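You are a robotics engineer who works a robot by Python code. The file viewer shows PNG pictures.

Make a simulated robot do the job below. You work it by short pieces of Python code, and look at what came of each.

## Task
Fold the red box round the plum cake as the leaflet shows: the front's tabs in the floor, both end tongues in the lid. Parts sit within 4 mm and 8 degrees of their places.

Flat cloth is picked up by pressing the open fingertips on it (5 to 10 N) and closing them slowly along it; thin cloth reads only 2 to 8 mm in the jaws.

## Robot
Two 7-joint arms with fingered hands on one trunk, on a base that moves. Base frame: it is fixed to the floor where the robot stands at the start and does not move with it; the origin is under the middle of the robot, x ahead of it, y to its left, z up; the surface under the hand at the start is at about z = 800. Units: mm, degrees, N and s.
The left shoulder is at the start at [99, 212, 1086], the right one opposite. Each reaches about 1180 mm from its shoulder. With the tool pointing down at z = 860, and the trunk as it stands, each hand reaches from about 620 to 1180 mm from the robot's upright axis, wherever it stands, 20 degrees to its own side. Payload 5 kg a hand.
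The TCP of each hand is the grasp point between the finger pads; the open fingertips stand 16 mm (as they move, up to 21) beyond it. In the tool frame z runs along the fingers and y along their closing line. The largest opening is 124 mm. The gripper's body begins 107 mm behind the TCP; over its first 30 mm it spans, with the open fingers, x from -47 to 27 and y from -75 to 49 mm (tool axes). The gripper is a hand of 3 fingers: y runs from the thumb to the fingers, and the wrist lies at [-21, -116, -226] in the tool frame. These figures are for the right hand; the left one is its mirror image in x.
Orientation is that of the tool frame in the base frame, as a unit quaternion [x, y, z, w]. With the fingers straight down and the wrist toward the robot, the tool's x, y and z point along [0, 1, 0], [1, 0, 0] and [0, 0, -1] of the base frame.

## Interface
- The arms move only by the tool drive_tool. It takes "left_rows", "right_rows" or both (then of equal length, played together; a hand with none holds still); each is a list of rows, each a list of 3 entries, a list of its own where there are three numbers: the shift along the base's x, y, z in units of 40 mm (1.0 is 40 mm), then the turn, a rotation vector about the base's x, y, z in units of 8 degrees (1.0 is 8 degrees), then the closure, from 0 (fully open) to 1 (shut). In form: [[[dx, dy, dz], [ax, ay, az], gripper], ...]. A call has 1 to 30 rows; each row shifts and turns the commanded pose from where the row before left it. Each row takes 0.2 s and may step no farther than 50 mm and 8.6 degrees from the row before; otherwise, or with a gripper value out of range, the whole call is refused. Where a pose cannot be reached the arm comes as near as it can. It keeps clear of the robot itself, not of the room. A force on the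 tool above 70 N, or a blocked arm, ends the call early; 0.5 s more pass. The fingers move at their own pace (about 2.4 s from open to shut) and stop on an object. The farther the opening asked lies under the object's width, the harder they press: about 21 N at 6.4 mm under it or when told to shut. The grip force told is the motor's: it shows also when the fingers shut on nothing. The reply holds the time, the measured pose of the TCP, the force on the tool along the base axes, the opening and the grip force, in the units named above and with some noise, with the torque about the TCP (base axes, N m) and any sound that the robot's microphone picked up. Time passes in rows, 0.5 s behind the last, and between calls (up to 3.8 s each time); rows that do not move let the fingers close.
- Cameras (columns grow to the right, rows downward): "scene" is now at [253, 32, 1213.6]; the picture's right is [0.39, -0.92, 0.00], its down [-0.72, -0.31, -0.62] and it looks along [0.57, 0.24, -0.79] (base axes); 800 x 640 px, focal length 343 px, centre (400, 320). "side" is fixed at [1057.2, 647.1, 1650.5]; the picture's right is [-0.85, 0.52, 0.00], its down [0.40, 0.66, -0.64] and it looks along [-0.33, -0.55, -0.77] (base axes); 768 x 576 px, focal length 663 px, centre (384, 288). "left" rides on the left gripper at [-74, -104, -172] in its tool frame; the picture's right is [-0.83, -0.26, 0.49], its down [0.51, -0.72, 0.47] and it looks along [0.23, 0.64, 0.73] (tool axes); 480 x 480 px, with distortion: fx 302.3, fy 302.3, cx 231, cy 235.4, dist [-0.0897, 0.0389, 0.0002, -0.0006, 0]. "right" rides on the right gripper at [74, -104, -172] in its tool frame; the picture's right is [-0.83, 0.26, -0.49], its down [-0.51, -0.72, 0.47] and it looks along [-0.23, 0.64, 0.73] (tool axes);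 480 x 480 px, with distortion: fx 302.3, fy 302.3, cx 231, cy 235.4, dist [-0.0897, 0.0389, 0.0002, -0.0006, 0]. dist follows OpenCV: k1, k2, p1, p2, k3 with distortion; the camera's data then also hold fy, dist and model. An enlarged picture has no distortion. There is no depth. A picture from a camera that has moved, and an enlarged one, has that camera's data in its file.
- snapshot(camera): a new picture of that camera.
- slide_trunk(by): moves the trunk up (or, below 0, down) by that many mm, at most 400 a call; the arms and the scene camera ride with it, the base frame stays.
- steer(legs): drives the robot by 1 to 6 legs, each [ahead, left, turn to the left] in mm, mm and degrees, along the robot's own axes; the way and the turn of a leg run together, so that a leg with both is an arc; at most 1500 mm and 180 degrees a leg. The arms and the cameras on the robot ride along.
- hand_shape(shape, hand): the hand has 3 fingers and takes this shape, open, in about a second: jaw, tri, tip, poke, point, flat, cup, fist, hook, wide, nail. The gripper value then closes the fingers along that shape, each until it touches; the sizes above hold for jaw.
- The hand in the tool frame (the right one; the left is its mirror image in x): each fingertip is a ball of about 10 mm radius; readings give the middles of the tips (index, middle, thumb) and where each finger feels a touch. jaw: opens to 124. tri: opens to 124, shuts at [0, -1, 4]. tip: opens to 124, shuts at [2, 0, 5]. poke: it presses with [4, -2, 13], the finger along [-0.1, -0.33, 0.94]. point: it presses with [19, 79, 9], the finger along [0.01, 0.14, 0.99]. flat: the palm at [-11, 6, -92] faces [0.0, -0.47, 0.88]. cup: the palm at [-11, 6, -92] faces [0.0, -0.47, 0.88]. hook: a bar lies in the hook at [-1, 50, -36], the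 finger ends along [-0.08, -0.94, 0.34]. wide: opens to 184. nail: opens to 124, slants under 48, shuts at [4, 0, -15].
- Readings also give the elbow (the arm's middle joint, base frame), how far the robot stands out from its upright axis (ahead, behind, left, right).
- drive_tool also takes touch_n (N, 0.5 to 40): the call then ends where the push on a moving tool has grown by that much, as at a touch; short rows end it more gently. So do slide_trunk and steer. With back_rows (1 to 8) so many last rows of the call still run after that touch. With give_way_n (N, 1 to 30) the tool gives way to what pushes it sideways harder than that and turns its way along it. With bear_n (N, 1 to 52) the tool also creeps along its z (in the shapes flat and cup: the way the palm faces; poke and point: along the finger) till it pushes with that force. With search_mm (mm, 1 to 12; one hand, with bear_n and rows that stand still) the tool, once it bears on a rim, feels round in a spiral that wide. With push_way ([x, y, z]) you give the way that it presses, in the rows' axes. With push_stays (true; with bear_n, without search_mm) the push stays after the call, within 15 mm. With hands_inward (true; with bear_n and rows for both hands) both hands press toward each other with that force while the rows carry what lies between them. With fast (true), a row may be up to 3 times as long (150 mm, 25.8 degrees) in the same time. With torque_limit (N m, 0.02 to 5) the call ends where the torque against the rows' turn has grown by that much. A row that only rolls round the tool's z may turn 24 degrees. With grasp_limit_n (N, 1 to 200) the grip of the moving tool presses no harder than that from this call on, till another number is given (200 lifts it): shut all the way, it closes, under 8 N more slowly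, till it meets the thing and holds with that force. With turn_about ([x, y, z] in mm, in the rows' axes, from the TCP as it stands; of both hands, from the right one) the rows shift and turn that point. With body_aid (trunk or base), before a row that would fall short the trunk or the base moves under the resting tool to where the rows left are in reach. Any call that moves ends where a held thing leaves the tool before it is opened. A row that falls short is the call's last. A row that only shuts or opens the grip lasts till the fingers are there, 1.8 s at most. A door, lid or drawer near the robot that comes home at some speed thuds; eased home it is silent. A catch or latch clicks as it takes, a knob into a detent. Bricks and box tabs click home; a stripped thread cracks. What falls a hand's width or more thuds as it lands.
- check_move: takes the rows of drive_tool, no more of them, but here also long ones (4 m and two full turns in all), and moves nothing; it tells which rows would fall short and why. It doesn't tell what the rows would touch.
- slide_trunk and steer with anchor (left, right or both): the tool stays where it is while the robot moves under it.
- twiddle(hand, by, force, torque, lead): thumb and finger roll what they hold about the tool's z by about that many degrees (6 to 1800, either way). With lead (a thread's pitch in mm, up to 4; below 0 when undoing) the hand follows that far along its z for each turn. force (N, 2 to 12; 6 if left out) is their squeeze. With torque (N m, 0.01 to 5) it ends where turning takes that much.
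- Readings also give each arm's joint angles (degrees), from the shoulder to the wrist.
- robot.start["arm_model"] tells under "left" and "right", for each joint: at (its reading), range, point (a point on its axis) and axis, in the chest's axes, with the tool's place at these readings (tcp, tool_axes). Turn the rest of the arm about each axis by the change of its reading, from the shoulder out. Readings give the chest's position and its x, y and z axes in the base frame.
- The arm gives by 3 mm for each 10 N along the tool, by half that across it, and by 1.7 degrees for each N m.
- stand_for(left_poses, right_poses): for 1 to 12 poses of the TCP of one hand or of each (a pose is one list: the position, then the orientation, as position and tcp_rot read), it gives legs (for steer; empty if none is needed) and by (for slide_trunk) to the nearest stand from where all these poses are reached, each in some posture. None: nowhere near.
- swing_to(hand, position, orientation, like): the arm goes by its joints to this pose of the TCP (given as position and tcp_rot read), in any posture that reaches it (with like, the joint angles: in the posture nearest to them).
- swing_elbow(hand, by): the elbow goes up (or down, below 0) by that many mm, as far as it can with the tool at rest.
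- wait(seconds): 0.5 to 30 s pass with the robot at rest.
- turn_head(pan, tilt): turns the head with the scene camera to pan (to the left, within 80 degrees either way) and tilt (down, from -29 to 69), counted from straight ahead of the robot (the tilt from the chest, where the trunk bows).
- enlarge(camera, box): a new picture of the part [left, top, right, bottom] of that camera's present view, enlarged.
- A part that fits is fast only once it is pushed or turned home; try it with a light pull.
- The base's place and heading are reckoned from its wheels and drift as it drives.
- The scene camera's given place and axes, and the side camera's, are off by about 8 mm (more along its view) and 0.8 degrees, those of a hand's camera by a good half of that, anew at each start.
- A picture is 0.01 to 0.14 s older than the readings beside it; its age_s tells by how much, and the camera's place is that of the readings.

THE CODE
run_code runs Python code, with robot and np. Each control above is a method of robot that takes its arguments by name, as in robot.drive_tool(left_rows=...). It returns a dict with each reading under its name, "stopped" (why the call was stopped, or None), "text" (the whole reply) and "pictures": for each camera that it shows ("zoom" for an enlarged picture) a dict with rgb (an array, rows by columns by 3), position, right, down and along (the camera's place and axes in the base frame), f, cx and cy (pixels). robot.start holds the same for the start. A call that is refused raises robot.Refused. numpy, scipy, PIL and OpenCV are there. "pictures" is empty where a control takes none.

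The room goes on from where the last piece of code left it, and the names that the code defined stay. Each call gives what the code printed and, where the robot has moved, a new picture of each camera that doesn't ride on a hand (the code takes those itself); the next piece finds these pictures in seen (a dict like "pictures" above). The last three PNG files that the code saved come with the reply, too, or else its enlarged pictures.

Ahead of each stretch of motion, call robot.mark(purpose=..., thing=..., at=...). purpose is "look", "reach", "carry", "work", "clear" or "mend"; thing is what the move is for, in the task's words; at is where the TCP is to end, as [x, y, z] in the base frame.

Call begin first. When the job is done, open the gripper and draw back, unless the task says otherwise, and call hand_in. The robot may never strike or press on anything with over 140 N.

Request:
begin()

```text
The code runs in /workdir/runs/start0.
time: 0.0
left_position: [601.6, 319.8, 1009.6]
left_tcp_rot: [0.707, 0.707, 0.0, -0.001]
left_contact_force: [0.1, 0.4, -0.1]
left_wrist_torque: [-0.01, 0.03, -0.03]
left_opening: 123.2
left_gripper_force: 0.1
left_shape: jaw
left_fingertips: [[-8.5, 71.7, 3.5], [15.9, 71.0, 4.7], [-0.4, -72.1, 1.7]]
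left_joint angles: [82.6, 58.4, -12.6, 132.9, 65.3, -109.6, 44.8]
left_elbow: [309.2, 616.1, 936.1]
right_position: [654.9, -227.3, 1058.0]
right_tcp_rot: [0.708, 0.707, 0.0, 0.0]
right_contact_force: [-0.6, -0.6, -0.2]
right_wrist_torque: [0.0, -0.01, 0.0]
right_opening: 123.8
right_gripper_force: 0.0
right_shape: jaw
right_fingertips: [[8.9, 71.7, 3.9], [-15.9, 72.1, 5.5], [0.0, -71.6, 1.9]]
right_joint angles: [108.2, 52.1, -38.8, 125.8, -113.9, 109.2, -125.0]
right_elbow: [403.0, -575.1, 1019.2]
trunk travel left (down, up): [-275.0, 288.0]
robot x, y, heading: [1.1, -4.9, -0.1]
stands out: [751.0, 297.0, 712.0, 670.0]
chest position: [82.6, -0.0, 1098.1]
chest axes: [[0.8074, 0.0, -0.59], [0.0, 1.0, 0.0], [0.59, 0.0, 0.8074]]
head pan, tilt: [23.0, 51.9]
at 0 s; pictures: scene, side
```

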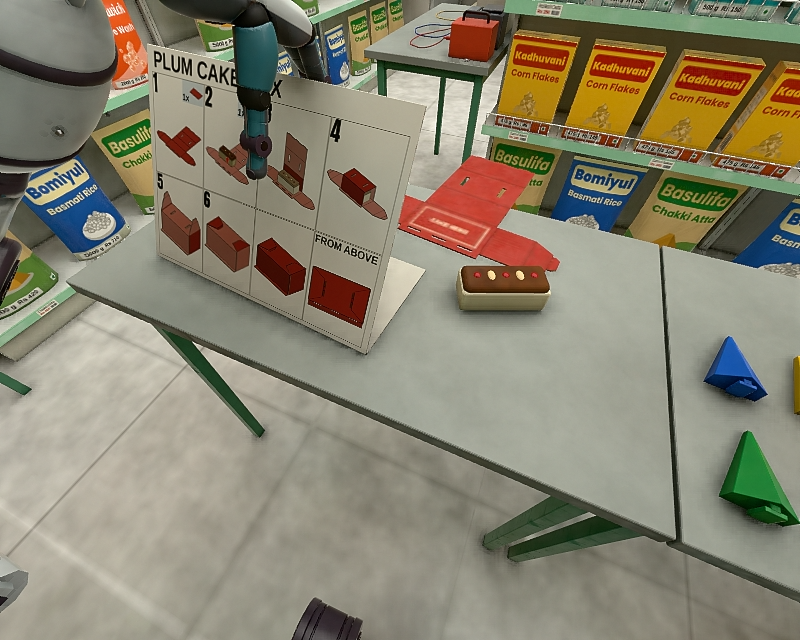

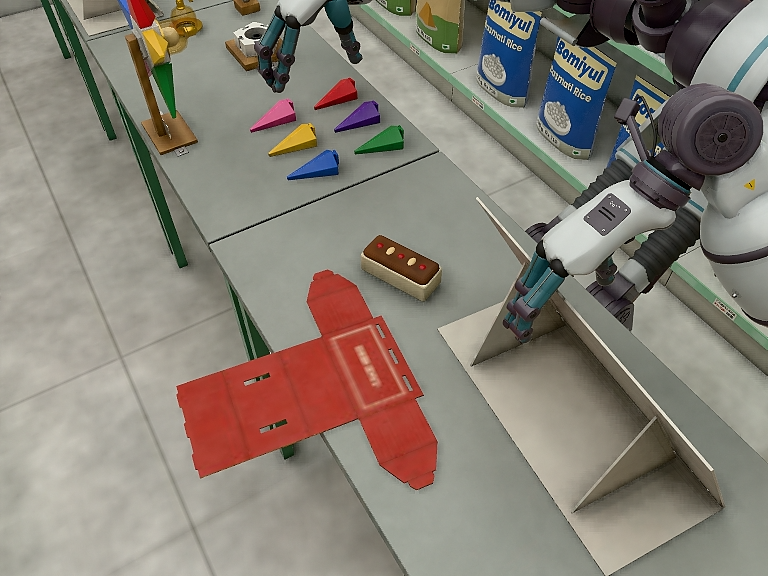

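```python
from PIL import Image
import cv2, json
print(robot.start.keys())
print(robot.start['arm_model'])
def save(p,name):
    Image.fromarray(p['rgb'].astype(np.uint8)).save(name)
r=robot.enlarge(camera='scene',box=[140,30,440,360]); z1=r['pictures']['zoom']; save(z1,'leaf.png')
print({k:v for k,v in z1.items() if k!='rgb'}, z1['rgb'].shape)
r=robot.enlarge(camera='side',box=[160,220,460,500]); z2=r['pictures']['zoom']; save(z2,'blank_side.png')
print({k:v for k,v in z2.items() if k!='rgb'}, z2['rgb'].shape)
r=robot.enlarge(camera='scene',box=[390,140,580,330]); z3=r['pictures']['zoom']; save(z3,'blank_scene.png')
print({k:v for k,v in z3.items() if k!='rgb'}, z3['rgb'].shape)
```

```text
dict_keys(['stopped', 'text', 'time', 'left_position', 'left_tcp_rot', 'left_contact_force', 'left_wrist_torque', 'left_opening', 'left_gripper_force', 'left_shape', 'left_fingertips', 'left_joint angles', 'left_elbow', 'right_position', 'right_tcp_rot', 'right_contact_force', 'right_wrist_torque', 'right_opening', 'right_gripper_force', 'right_shape', 'right_fingertips', 'right_joint angles', 'right_elbow', 'trunk travel left (down, up)', 'robot x, y, heading', 'stands out', 'chest position', 'chest axes', 'head pan, tilt', 'pictures', 'arm_model'])
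{'left': {'at': [82.65, 58.44, -12.61, 132.93, 65.32, -109.57, 44.8], 'range': [[-66.0, 170.0], [-23.0, 147.0], [-147.0, 147.0], [2.0, 144.0], [-164.0, 164.0], [-115.0, 115.0], [-172.0, 172.0]], 'point': [[20.0, 127.9, 0.0], [20.0, 211.7, 0.0], [94.5, 334.0, -9.6], [279.4, 615.3, 1.9], [282.7, 541.1, 127.3], [244.5, 341.7, 348.6], [297.2, 341.7, 332.7]], 'axis': [[0.0, -1.0, 0.0], [0.1279, 0.0, 0.9918], [-0.519, -0.8521, 0.067], [0.7968, -0.5107, -0.3229], [0.127, 0.664, -0.7368], [-0.204, -0.7095, -0.6745], [-0.9572, 0.0, 0.2895]], 'slides': [False, False, False, False, False, False, False], 'tcp': [471.1, 320.3, 234.9], 'tool_axes': [[0.0, 1.0, 0.0002], [0.8073, -0.0001, 0.5902], [0.5902, 0.0001, -0.8073]]}, 'right': {'at': [108.17, 52.12, -38.77, 125.85, -113.95, 109.19, -124.99], 'range': [[-66.0, 170.0], [-23.0, 147.0], [-147.0, 147.0], [2.0, 144.0], [-164.0, 164.0], [-115.0, 115.0], [-172.0, 172.0]], 'point': [[20.0, -128.0, 0.0], [20.0, -211.7, 0.0], [103.7, -325.0, 27.5], [307.2, -575.5, 123.7], [306.6, -481.1, 234.8], [259.2, -248.6, 418.9], [311.8, -248.7, 403.0]], 'axis': [[0.0, -1.0, 0.0], [0.3118, 0.0, -0.9501], [0.5834, -0.7893, 0.1914], [-0.78, -0.4787, 0.4032], [-0.158, 0.7739, 0.6132], [-0.2369, 0.5732, -0.7844], [0.9573, -0.0001, -0.2892]], 'slides': [False, False, False, False, False, False, False], 'tcp': [485.8, -227.3, 305.3], 'tool_axes': [[0.0001, 1.0, -0.0003], [0.807, 0.0001, 0.5905], [0.5905, -0.0003, -0.807]]}}
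{'position': array([ 253. ,   32. , 1213.6]), 'right': array([ 0.3913, -0.9203,  0.    ]), 'down': array([-0.7242, -0.308 , -0.617 ]), 'along': array([ 0.5678,  0.2414, -0.787 ]), 'f': 664.5, 'cx': 613.3, 'cy': 562.4, 'age_s': 0.05} (640, 800, 3)
{'position': array([1057.2,  647.1, 1650.5]), 'right': array([-0.8534,  0.5213,  0.    ]), 'down': array([ 0.4002,  0.6552, -0.6407]), 'along': array([-0.334 , -0.5468, -0.7678]), 'f': 1363.4, 'cx': 536.2, 'cy': 139.9, 'age_s': 0.074} (576, 768, 3)
{'position': array([ 253. ,   32. , 1213.6]), 'right': array([ 0.3913, -0.9203,  0.    ]), 'down': array([-0.7242, -0.308 , -0.617 ]), 'along': array([ 0.5678,  0.2414, -0.787 ]), 'f': 1154.1, 'cx': 113.7, 'cy': 606.3, 'age_s': 0.05} (640, 800, 3)
at 0 s; pictures: leaf.png, blank_side.png, blank_scene.png
```

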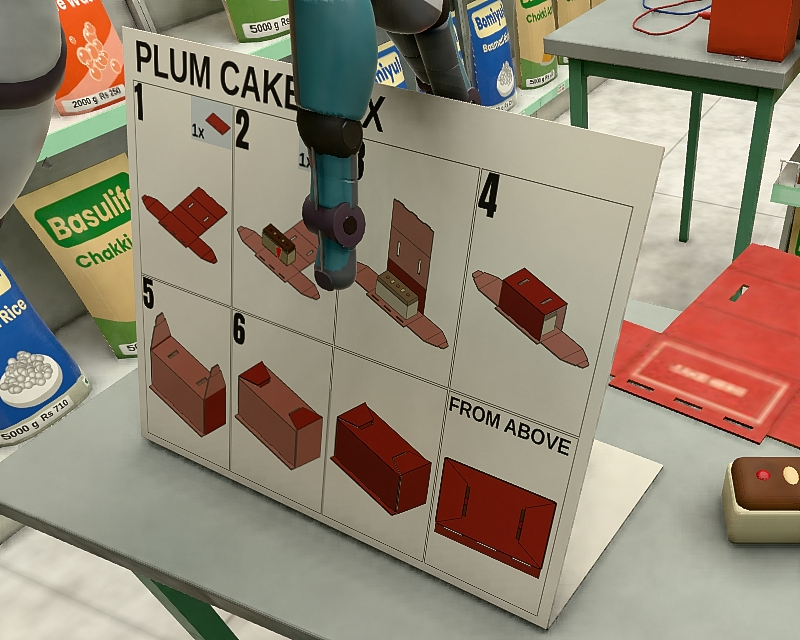

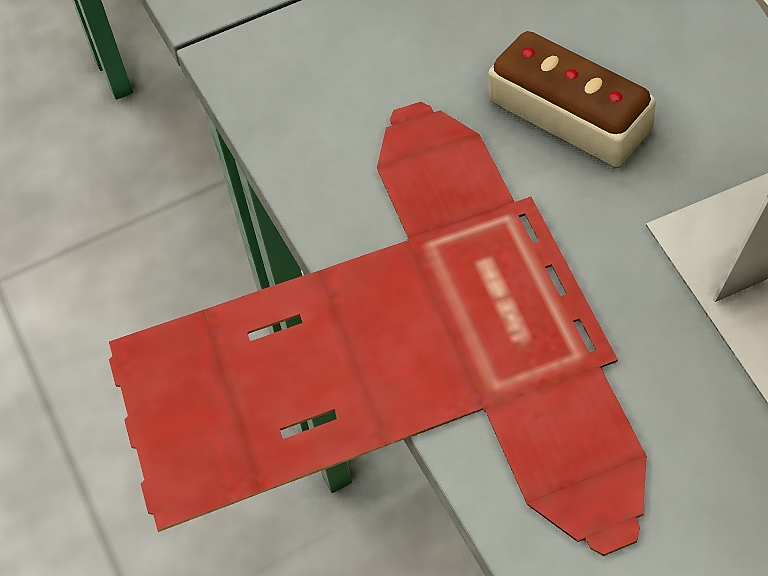

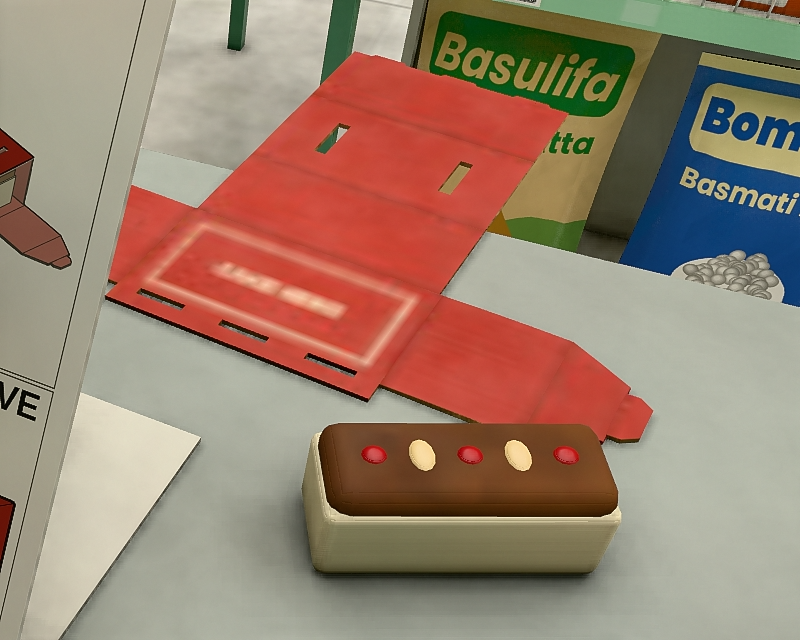

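```python
def zoom(cam,box,name=None):
    p=robot.enlarge(camera=cam,box=box)['pictures']['zoom']
    if name: save(p,name)
    return p
za=zoom('scene',[150,90,290,202],'a.png')
zb=zoom('scene',[260,120,400,232],'b.png')
zc=zoom('scene',[150,185,270,281],'c.png')
```

```text
at 0 s; pictures: a.png, b.png, c.png
```

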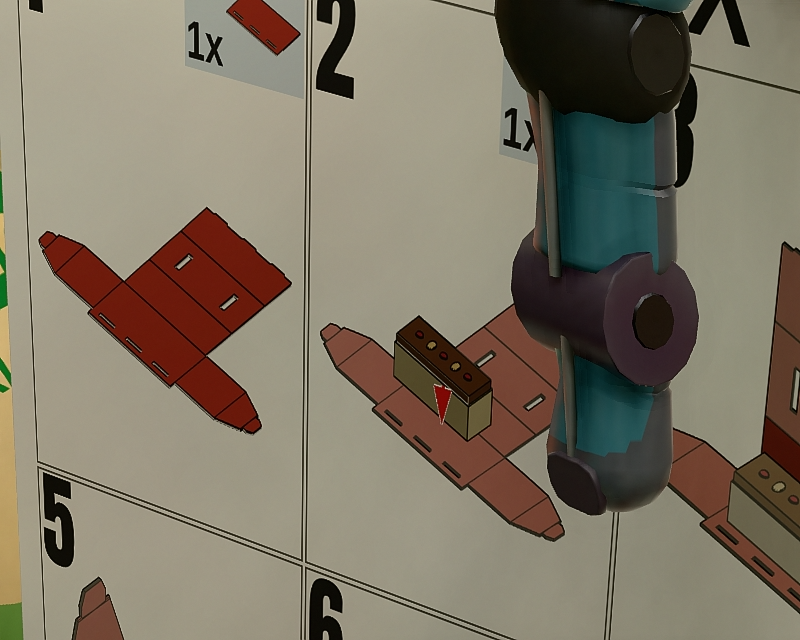

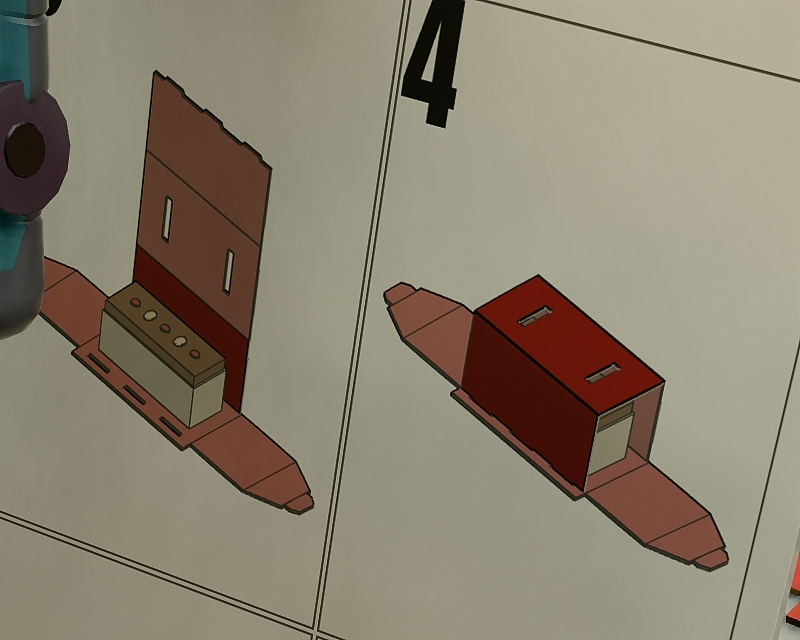

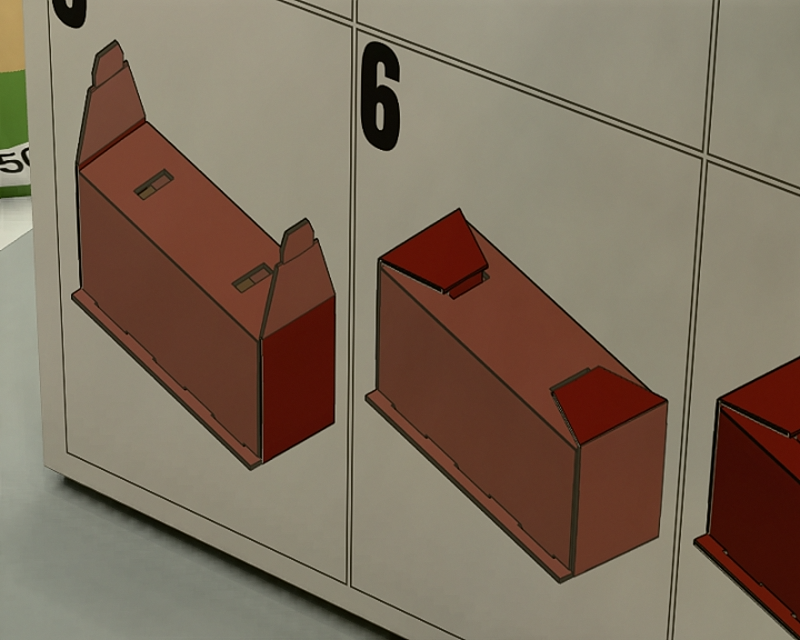

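```python
zd=zoom('scene',[245,225,385,337],'a.png')
ze=zoom('side',[300,255,440,360],'b.png')
zf=zoom('side',[160,350,320,490],'c.png')
```

```text
at 0 s; pictures: a.png, b.png, c.png
```

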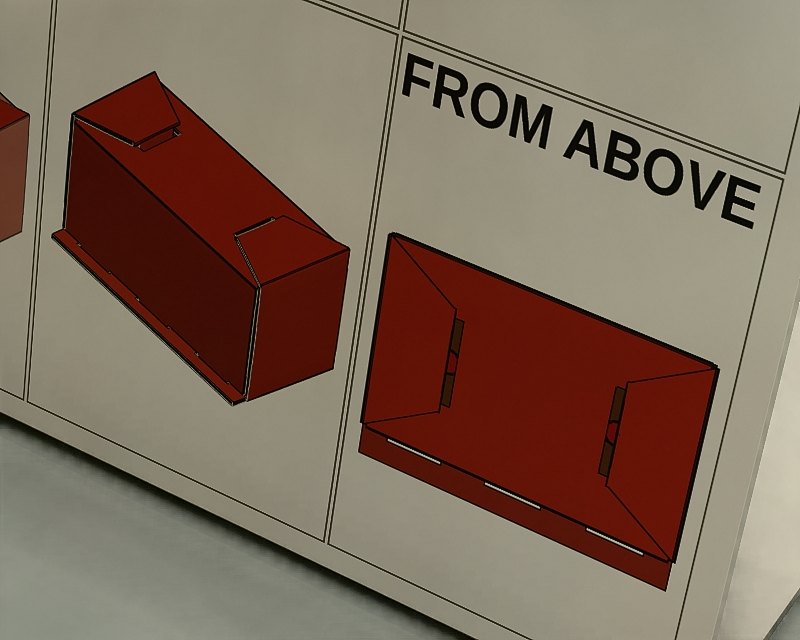

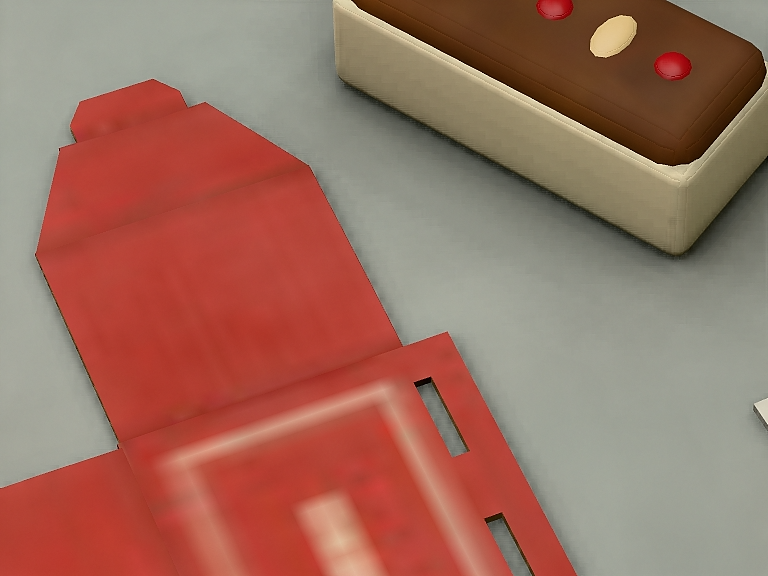

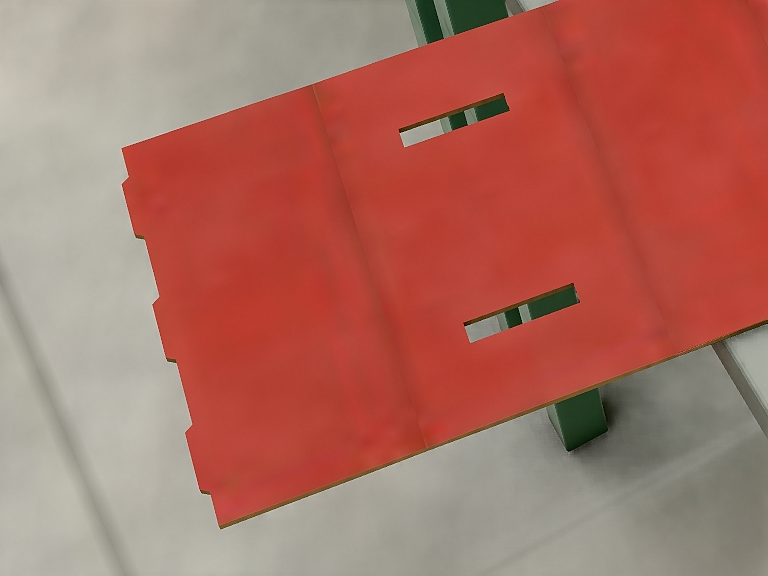

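```python
np.set_printoptions(precision=1,suppress=True,linewidth=160)
def ray(p,u,v):
    x=(u-p['cx'])/p['f']; y=(v-p['cy'])/p.get('fy',p['f'])
    if 'dist' in p and p['dist'] is not None:
        K=np.array([[p['f'],0,p['cx']],[0,p.get('fy',p['f']),p['cy']],[0,0,1]])
        x,y=cv2.undistortPoints(np.array([[[u,v]]],float),K,np.array(p['dist'],float))[0,0]
    d=x*np.array(p['right'])+y*np.array(p['down'])+np.array(p['along'])
    return np.array(p['position'],float),d/np.linalg.norm(d)
def onz(p,u,v,z):
    o,d=ray(p,u,v); return o+d*(z-o[2])/d[2]
def tri(obs):
    A=np.zeros((3,3));b=np.zeros(3);R=[]
    for p,u,v in obs:
        o,d=ray(p,u,v); M=np.eye(3)-np.outer(d,d); A+=M;b+=M@o;R.append((o,M))
    X=np.linalg.solve(A,b)
    return X,max(np.linalg.norm(M@(X-o)) for o,M in R)
def proj(p,X):
    d=np.array(X,float)-np.array(p['position']); x=d@p['right'];y=d@p['down'];z=d@p['along']
    x/=z;y/=z
    if 'dist' in p and p['dist'] is not None:
        k1,k2,p1,p2,k3=p['dist']; r2=x*x+y*y; g=1+k1*r2+k2*r2*r2+k3*r2**3
        x,y=x*g+2*p1*x*y+p2*(r2+2*x*x),y*g+p1*(r2+2*y*y)+2*p2*x*y
    return np.array([p['cx']+p['f']*x,p['cy']+p.get('fy',p['f'])*y])
pairs={'floor near R':((531,197),(369,399)),'floor near L':((619,360),(106,297)),
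'hinge R':((408,240),(441,295)),'hinge L':((485,408),(201,208)),
'front R':((109,342),(568,111)),'front L':((160,530),(356,53)),
'endR/floor near':((513,203),(380,386)),
'endR top far':((377,167),(571,341)),'flapR far':((389,125),(630,389)),
'slotR a':((247,333),(473,166)),
'cherry mid':((571,74),(470,454)),'cherry R':((528,52),(566,455)),'cherry L':((615,97),(374,454)),
'table far corner?':((301,273),(488,231))}
for k,(a,b) in pairs.items():
    X,e=tri([(z2,*a),(z3,*b)]); print(k,X,round(e,1),'| side',onz(z2,*a,803),'scene',onz(z3,*b,803))
for cam in ['left','right']:
    p=robot.snapshot(camera=cam)['pictures'][cam]; save(p,cam+'.png'); globals()['h0_'+cam]=p
    print({k:v for k,v in p.items() if k!='rgb'})
```

```text
floor near R [724.1  90.1 805.7] 2.5 | side [722.3  91.1 803. ] scene [729.3  88.6 803. ]
floor near L [747.3 249.1 807.6] 2.1 | side [744.7 248.9 803. ] scene [754.5 250.  803. ]
hinge R [825.2  75.9 805.4] 2.8 | side [823.8  77.4 803. ] scene [831.4  74.  803. ]
hinge L [848.3 231.  808. ] 3.7 | side [845.5 232.2 803. ] scene [859.1 230.9 803. ]
front R [1051.1   43.7  807.4] 3.7 | side [1050.1   44.9  803. ] scene [1064.9   40.9  803. ]
front L [1072.9  196.7  807.2] 4.1 | side [1071.4  198.7  803. ] scene [1086.5  195.7  803. ]
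endR/floor near [738.4  87.3 804.2] 2.1 | side [737.4  88.8 803. ] scene [741.6  85.9 803. ]
endR top far [812.6   0.8 805.9] 2.4 | side [811.4   1.4 803. ] scene [819.   -1.4 803. ]
flapR far [784.3 -33.7 806. ] 2.9 | side [782.9 -32.7 803. ] scene [791.1 -36.7 803. ]
slotR a [963.4  87.9 805.7] 3.2 | side [962.1  89.8 803. ] scene [972.   85.9 803. ]
cherry mid [651.6  32.8 853.1] 2.3 | side [625.7  -2.9 803. ] scene [709.3  30.8 803. ]
cherry R [667.9  -6.2 852.6] 2.5 | side [643.5 -43.7 803. ] scene [727.6 -13.9 803. ]
cherry L [635.4  71.7 853. ] 2.1 | side [608.4  38.  803. ] scene [690.4  75.3 803. ]
table far corner? [906.2  62.1 802. ] 0.2 | side [906.4  62.5 803. ] scene [904.4  62.2 803. ]
{'position': array([ 498. ,  247.9, 1182.2]), 'right': array([-0.3, -0.8, -0.5]), 'down': array([-0.7,  0.5, -0.5]), 'along': array([ 0.6,  0.2, -0.7]), 'f': 302.3, 'cx': 231.0, 'cy': 235.4, 'fy': 302.3, 'dist': array([-0.1,  0. ,  0. , -0. ,  0. ]), 'model': 'radial', 'age_s': 0.026}
{'position': array([ 550.3, -153.8, 1228.9]), 'right': array([ 0.3, -0.8,  0.5]), 'down': array([-0.7, -0.5, -0.5]), 'along': array([ 0.6, -0.2, -0.7]), 'f': 302.3, 'cx': 231.0, 'cy': 235.4, 'fy': 302.3, 'dist': array([-0.1,  0. ,  0. , -0. ,  0. ]), 'model': 'radial', 'age_s': 0.03}
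at 0 s; pictures: left.png, right.png
```

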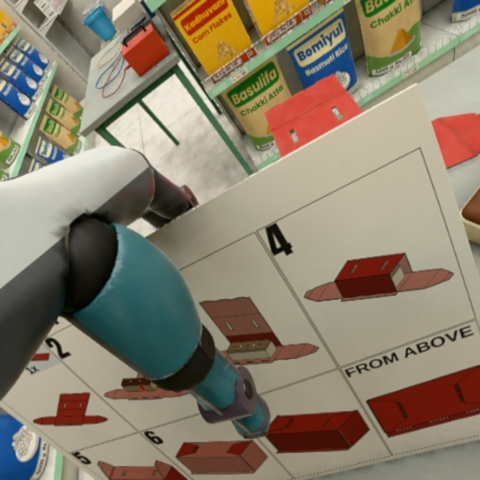

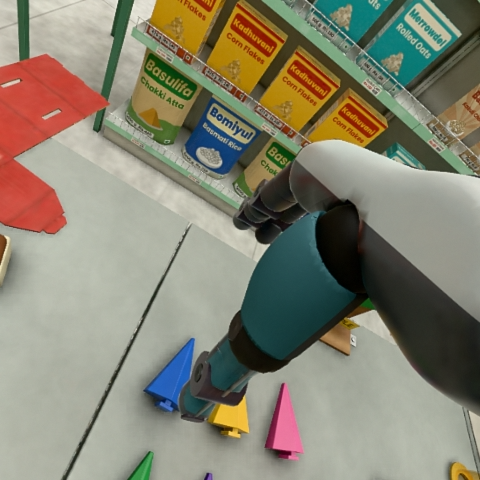

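```python
s_mid=zoom('side',[305,305,445,435],'a.png')
s_left=zoom('side',[340,390,470,500],'b.png')
s_stand=zoom('side',[420,170,768,576],'c.png')
```

```text
at 0 s; pictures: a.png, b.png, c.png
```

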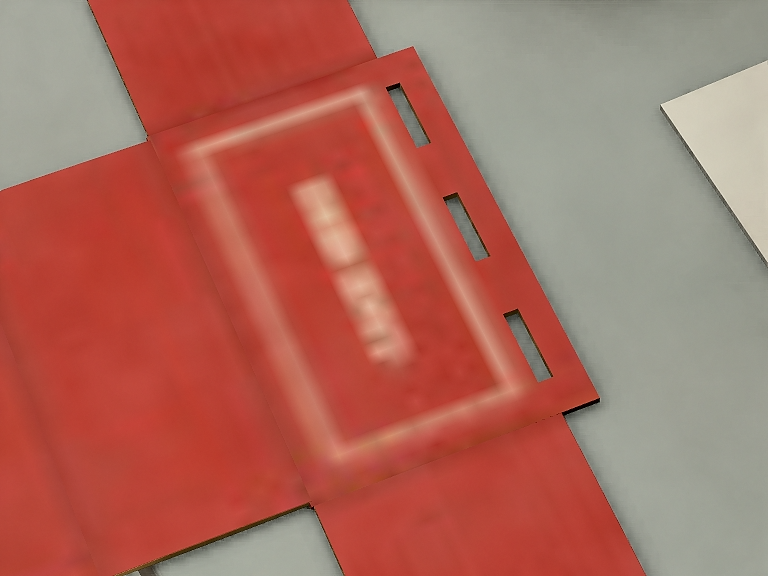

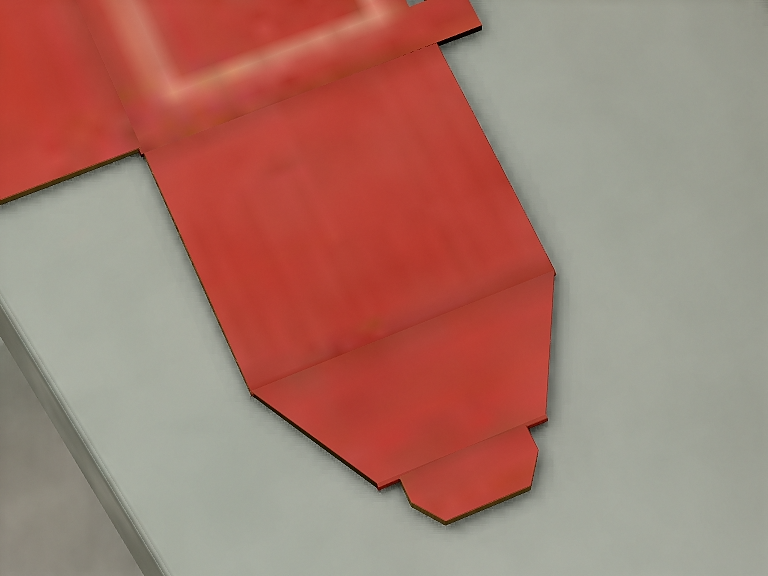

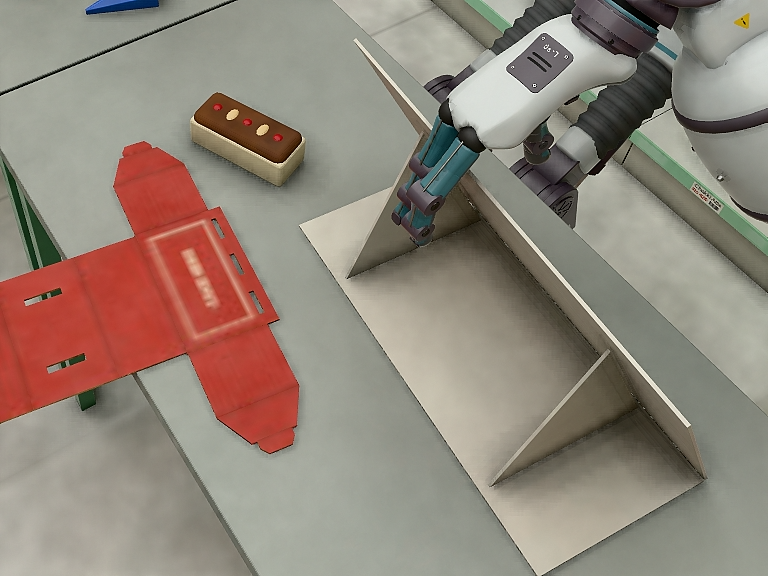

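```python
c_mid=zoom('scene',[390,185,510,275],'a.png')
c_right=zoom('scene',[450,215,570,320],'b.png')
r_all=zoom('right',[0,40,130,300],'c.png')
```

```text
at 0 s; pictures: a.png, b.png, c.png
```

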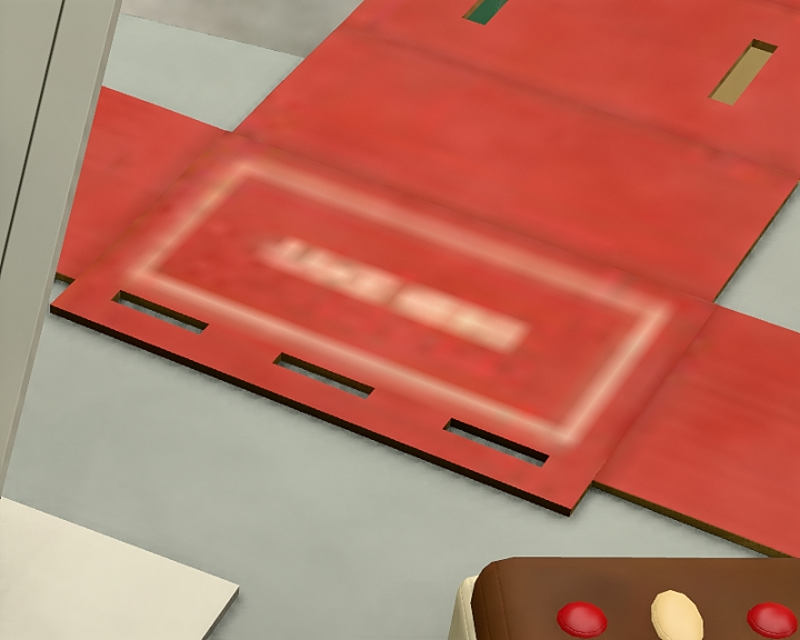

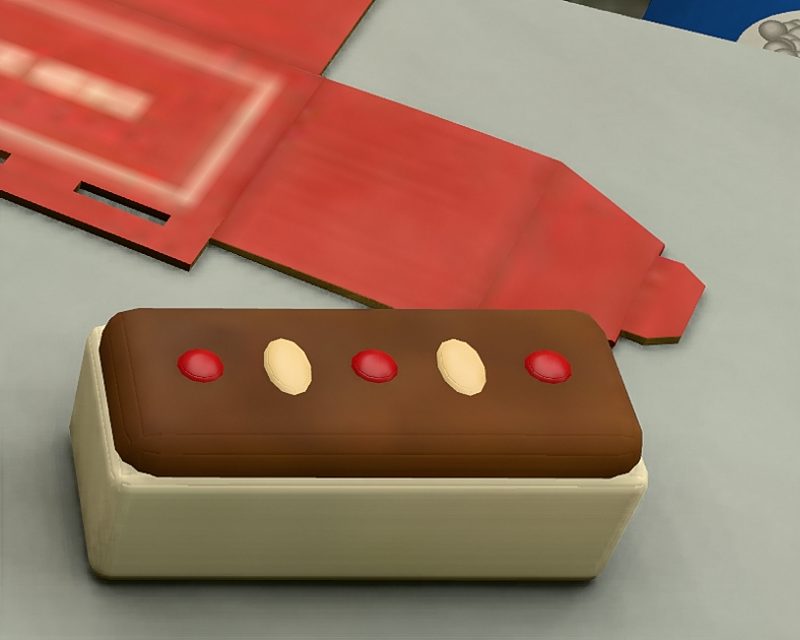

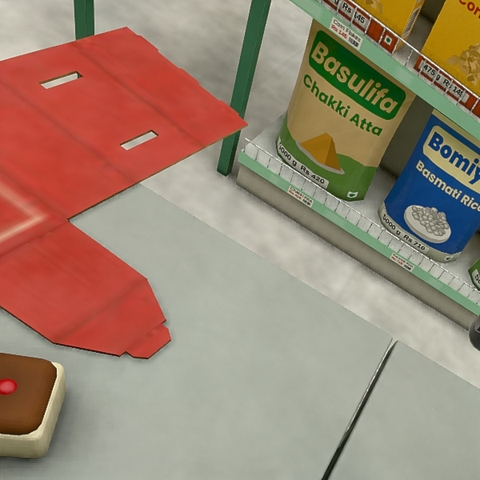

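```python
Z=803
P={}
def add(p,d):
    for k,(u,v) in d.items(): P[k]=onz(p,u,v,Z)
add(s_mid,{'floor nR':(413,46),'floor nL':(600,399),'endR n':(377,58),'endL n':(562,413),'hingeR':(147,138),'hingeL':(310,504),
 'slot1 a':(386,87),'slot1 b':(399,83),'slot1 c':(431,143),'slot1 d':(417,148),
 'slot2 a':(443,197),'slot2 b':(457,192),'slot2 c':(491,256),'slot2 d':(476,261),
 'slot3 a':(503,314),'slot3 b':(518,309),'slot3 c':(554,376),'slot3 d':(538,382),
 'print1':(190,155),'print2':(367,94),'print3':(518,388),'print4':(337,456)})
add(s_left,{'eL top n':(555,272),'eL top f':(251,391),'fL n':(548,418),'fL f':(379,486),'tL n0':(527,426),'tL f0':(400,479),'tL n1':(539,450),'tL f1':(411,503),'tL n2':(531,487),'tL f2':(445,521)})
add(ze,{'eR top n':(310,166),'eR top f':(36,255),'fR n':(206,102),'fR f':(60,148),'tR n0':(188,107),'tR f0':(76,143),'tR n1':(180,90),'tR f1':(70,126),'tR n2':(153,79),'tR f2':(80,101)})
add(zf,{'front R':(122,148),'front L':(220,525),'lid/front R':(314,85),'lid/front L':(427,446),'back/lid R':(545,5),'back/lid L':(672,356),
 'lsR a':(398,129),'lsR b':(504,93),'lsR c':(510,110),'lsR d':(404,148),'lsL a':(463,323),'lsL b':(574,283),'lsL c':(580,302),'lsL d':(470,343),
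 'tab1 0':(129,177),'tab1 a':(122,184),'tab1 b':(135,235),'tab1 1':(145,238),'tab2 a':(152,305),'tab2 b':(166,358),'tab3 a':(185,432),'tab3 b':(200,490)})
O=(P['hingeR']+P['hingeL'])/2
ex=(P['front R']+P['front L'])/2-(P['floor nR']+P['floor nL'])/2; ex/=np.linalg.norm(ex); ey=np.cross([0,0,1],ex)
print(O,np.degrees(np.arctan2(ex[1],ex[0])))
for k,X in P.items(): print(k,X,np.array([(X-O)@ex,(X-O)@ey]))
sc0=robot.start['pictures']['scene']; sd0=robot.start['pictures']['side']
print('stand top R',tri([(z1,664,148),(s_stand,356,40)]))
print('stand top L',tri([(z1,124,28),(s_stand,690,424)]))
print('stand base far R',tri([(z1,663,467),(s_stand,299,225)]))
print('stand base near R',onz(z1,548,628,800),'far L',onz(s_stand,540,574,803),'near L',onz(s_stand,705,480,803))
print('table near',onz(sc0,67,282,800),onz(sc0,674,540,800),onz(sd0,438,151,800),'far',onz(sd0,208,243,800),onz(sd0,408,575,800))
```

```text
[835.2 154.3 803. ] -8.382398093045461
floor nR [721.8  90.5 803. ] [-102.9  -79.7]
floor nL [745.4 248.6 803. ] [-102.6   80.2]
endR n [735.8  88.3 803. ] [-88.7 -79.7]
endL n [759.1 246.4 803. ] [-88.8  80.1]
hingeR [823.6  76.4 803. ] [ -0.1 -78.8]
hingeL [846.8 232.2 803. ] [ 0.1 78.8]
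slot1 a [739.7 101.3 803. ] [-86.7 -66.4]
slot1 b [734.8 102.2 803. ] [-91.7 -66.2]
slot1 c [738.8 130.7 803. ] [-91.9 -37.4]
slot1 d [744.2 130.  803. ] [-86.5 -37.3]
slot2 a [747.3 152.6 803. ] [-86.7 -14.5]
slot2 b [742.1 153.4 803. ] [-92.  -14.5]
slot2 c [746.1 182.1 803. ] [-92.2  14.5]
slot2 d [751.6 181.1 803. ] [-86.6  14.3]
slot3 a [755.1 203.9 803. ] [-86.5  37.4]
slot3 b [749.7 204.9 803. ] [-92.   37.6]
slot3 c [753.6 233.2 803. ] [-92.2  66.2]
slot3 d [759.4 232.4 803. ] [-86.4  66.2]
print1 [814.1  90.8 803. ] [-11.6 -65.9]
print2 [747.2 100.4 803. ] [-79.3 -66.2]
print3 [766.3 230.9 803. ] [-79.3  65.7]
print4 [830.5 221.6 803. ] [-14.4  65.9]
eL top n [770.4 321.3 803. ] [-88.4 155.7]
eL top f [857.  307.9 803. ] [ -0.8 155.2]
fL n [795.3 354.4 803. ] [-68.7 192.1]
fL f [842.5 347.1 803. ] [-20.9 191.8]
tL n0 [801.2 353.4 803. ] [-62.7 192. ]
tL f0 [836.9 348.3 803. ] [-26.6 192.2]
tL n1 [802.2 360.4 803. ] [-62.7 199.1]
tL f1 [838.  355.2 803. ] [-26.5 199.1]
tL n2 [809.5 367.6 803. ] [-56.5 207.2]
tL f2 [833.2 363.7 803. ] [-32.5 206.8]
eR top n [724.6  14.5 803. ] [ -89.  -154.4]
eR top f [811.7   2.  803. ] [  -1.  -154.1]
fR n [739.2 -24.7 803. ] [ -68.9 -191.1]
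fR f [786.3 -31.6 803. ] [ -21.3 -191. ]
tR n0 [744.9 -25.8 803. ] [ -63.1 -191.3]
tR f0 [781.2 -30.8 803. ] [ -26.4 -191. ]
tR n1 [743.7 -33.2 803. ] [ -63.2 -198.8]
tR f1 [779.6 -37.9 803. ] [ -27.  -198.2]
tR n2 [748.7 -41.6 803. ] [ -57.1 -206.4]
tR f2 [772.2 -45.4 803. ] [ -33.2 -206.7]
front R [1049.9   44.5  803. ] [228.4 -77.4]
front L [1072.6  198.   803. ] [228.4  77.8]
lid/front R [980.5  55.5 803. ] [158.1 -76.6]
lid/front L [1003.5  207.8  803. ] [158.6  77.4]
back/lid R [892.8  67.6 803. ] [ 69.6 -77.4]
back/lid L [918.6 221.  803. ] [72.8 78.2]
lsR a [961.8  88.9 803. ] [134.8 -46.2]
lsR b [922.5  95.  803. ] [ 95. -46.]
lsR c [923.7 102.7 803. ] [ 95.1 -38.1]
lsR d [963.2  97.4 803. ] [134.9 -37.6]
lsL a [974.2 172.5 803. ] [134.9  38.2]
lsL b [934.9 178.5 803. ] [95.1 38.5]
lsL c [936.3 186.2 803. ] [95.4 46.3]
lsL d [975.4 180.7 803. ] [134.8  46.5]
tab1 0 [1052.    57.3  803. ] [228.6 -64.4]
tab1 a [1055.1   58.7  803. ] [231.5 -62.5]
tab1 b [1058.4   80.9  803. ] [231.5 -40.1]
tab1 1 [1055.8   83.9  803. ] [228.5 -37.5]
tab2 a [1063.1  110.1  803. ] [231.9 -10.5]
tab2 b [1066.1  131.8  803. ] [231.7  11.4]
tab3 a [1070.5  161.   803. ] [231.8  40.9]
tab3 b [1073.7  183.1  803. ] [231.7  63.3]
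stand top R (array([ 623.8,  163.8, 1069.6]), np.float64(3.5150413898707313))
stand top L (array([ 660.5,  581.3, 1075.9]), np.float64(1.4449415794072396))
stand base far R (array([661.6, 159.5, 805.6]), np.float64(1.1790132504798527))
stand base near R [476.3 179.  800. ] far L [693.4 575.8 803. ] near L [505.7 593.6 803. ]
table near [407.1 705.5 800. ] [ 398.3 -210.   800. ] [ 406.3 -209.3  800. ] far [ 899.2 -209.8  800. ] [901.3 448.4 800. ]
at 0 s; pictures: none, as the robot has not moved
```

```python
from scipy.spatial.transform import Rotation as Rot, Slerp
from scipy.optimize import least_squares
s_cake=zoom('side',[345,220,455,310],'a.png')
s_nb=zoom('side',[100,0,440,255],'b.png')
print('blue',onz(sd0,288,179,800),onz(sd0,338,165,810),'green',onz(sd0,355,152,800),onz(sd0,402,140,810),'yellow',onz(sd0,268,154,800))
print('pinwheel base',onz(sd0,142,122,810),onz(sd0,160,153,810),onz(sd0,196,142,810))
print('shelf far',onz(h0_right,105,135,0),onz(h0_right,228,205,0))
AM=robot.start['arm_model']
def fk(side,q,chest):
    m=AM[side]; R=np.eye(3); t=np.zeros(3); pts=[];axs=[]
    for i in range(7):
        a=np.array(m['axis'][i]);a=a/np.linalg.norm(a);p=np.array(m['point'][i])
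        pts.append(R@p+t);axs.append(R@a)
        Ri=Rot.from_rotvec(a*np.radians(q[i]-m['at'][i])).as_matrix()
        t=R@(p-Ri@p)+t; R=R@Ri
    cp,cR=chest
    return cR@(R@np.array(m['tcp'])+t)+cp, cR@R@np.array(m['tool_axes']).T, (cR@np.array(pts).T).T+cp,(cR@np.array(axs).T).T
def chest_of(r): return np.array(r['chest position']),np.array(r['chest axes']).T
for s in ['left','right']:
    p,R,pts,axs=fk(s,robot.start[s+'_joint angles'],chest_of(robot.start)); print(s,p,robot.start[s+'_position']);print(pts); print(np.round(axs,2).tolist())
    print('wrist in tool',R.T@(pts[5]-p),R.T@(pts[6]-p), np.linalg.norm(pts[3]-pts[1]),np.linalg.norm(pts[5]-pts[3]))
```

```text
blue [ 702.6 -290.2  800. ] [ 605.1 -265.5  810. ] green [ 550.9 -293.9  800. ] [ 456.4 -266.3  810. ] yellow [ 703.3 -379.6  800. ]
pinwheel base [ 887.5 -600.1  810. ] [ 889.6 -482.4  810. ] [ 815.7 -478.2  810. ]
shelf far [1768.8  312.7    0. ] [1819.5 -458.4    0. ]
left [ 601.7  320.3 1009.4] [601.6, 319.8, 1009.6]
[[  98.7  127.9 1086.3]
 [  98.7  211.7 1086.3]
 [ 153.3  333.9 1034.5]
 [ 309.4  615.1  934.4]
 [ 386.1  541.  1033.7]
 [ 486.   341.7 1235. ]
 [ 519.2  341.7 1191. ]]
[[0.0, -1.0, 0.0], [0.69, 0.0, 0.72], [-0.38, -0.85, 0.36], [0.45, -0.51, -0.73], [-0.33, 0.66, -0.67], [-0.56, -0.71, -0.42], [-0.6, 0.0, 0.8]]
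wrist in tool [  21.4 -115.8 -225.5] [  21.4  -82.7 -181.6] 479.7755481675309 443.0295944730244
right [ 655.  -227.2 1058. ] [654.9, -227.3, 1058.0]
[[  98.7 -128.  1086.3]
 [  98.7 -211.7 1086.3]
 [ 182.6 -325.  1059.2]
 [ 403.8 -575.4 1016.8]
 [ 468.9 -481.  1106.9]
 [ 539.4 -248.6 1283.5]
 [ 572.4 -248.6 1239.6]]
[[0.0, -1.0, 0.0], [-0.31, 0.0, -0.95], [0.58, -0.79, -0.19], [-0.39, -0.48, 0.79], [0.23, 0.77, 0.59], [-0.65, 0.57, -0.49], [0.6, 0.0, -0.8]]
wrist in tool [ -21.4 -115.8 -225.5] [ -21.4  -82.7 -181.6] 479.72435364039177 443.06904053623003
at 0 s; pictures: a.png, b.png
```

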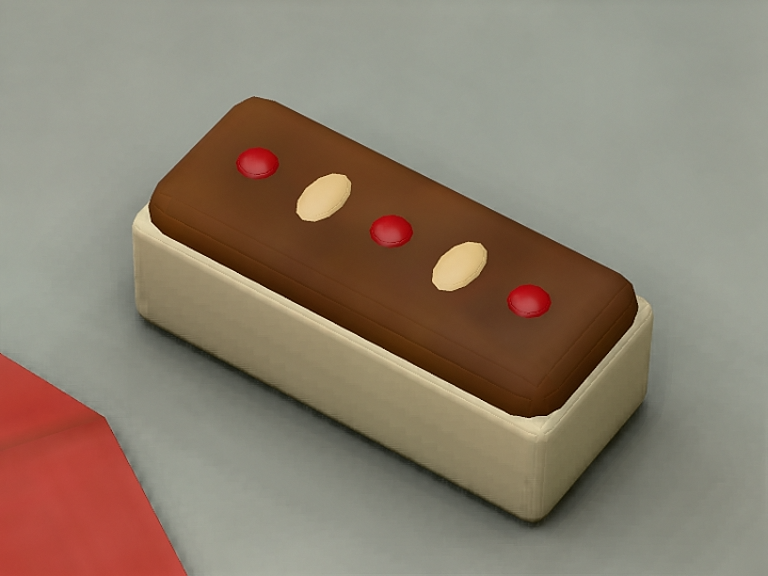

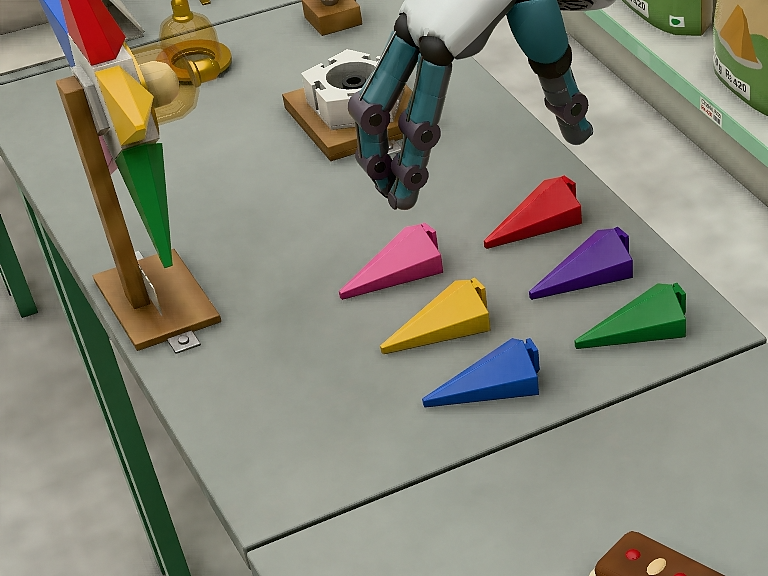

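```python
s_rh=zoom('side',[245,0,375,100],'a.png')
s_lh=zoom('side',[490,90,760,350],'b.png')
r_h=zoom('right',[150,130,480,440],'c.png')
```

```text
at 0 s; pictures: a.png, b.png, c.png
```

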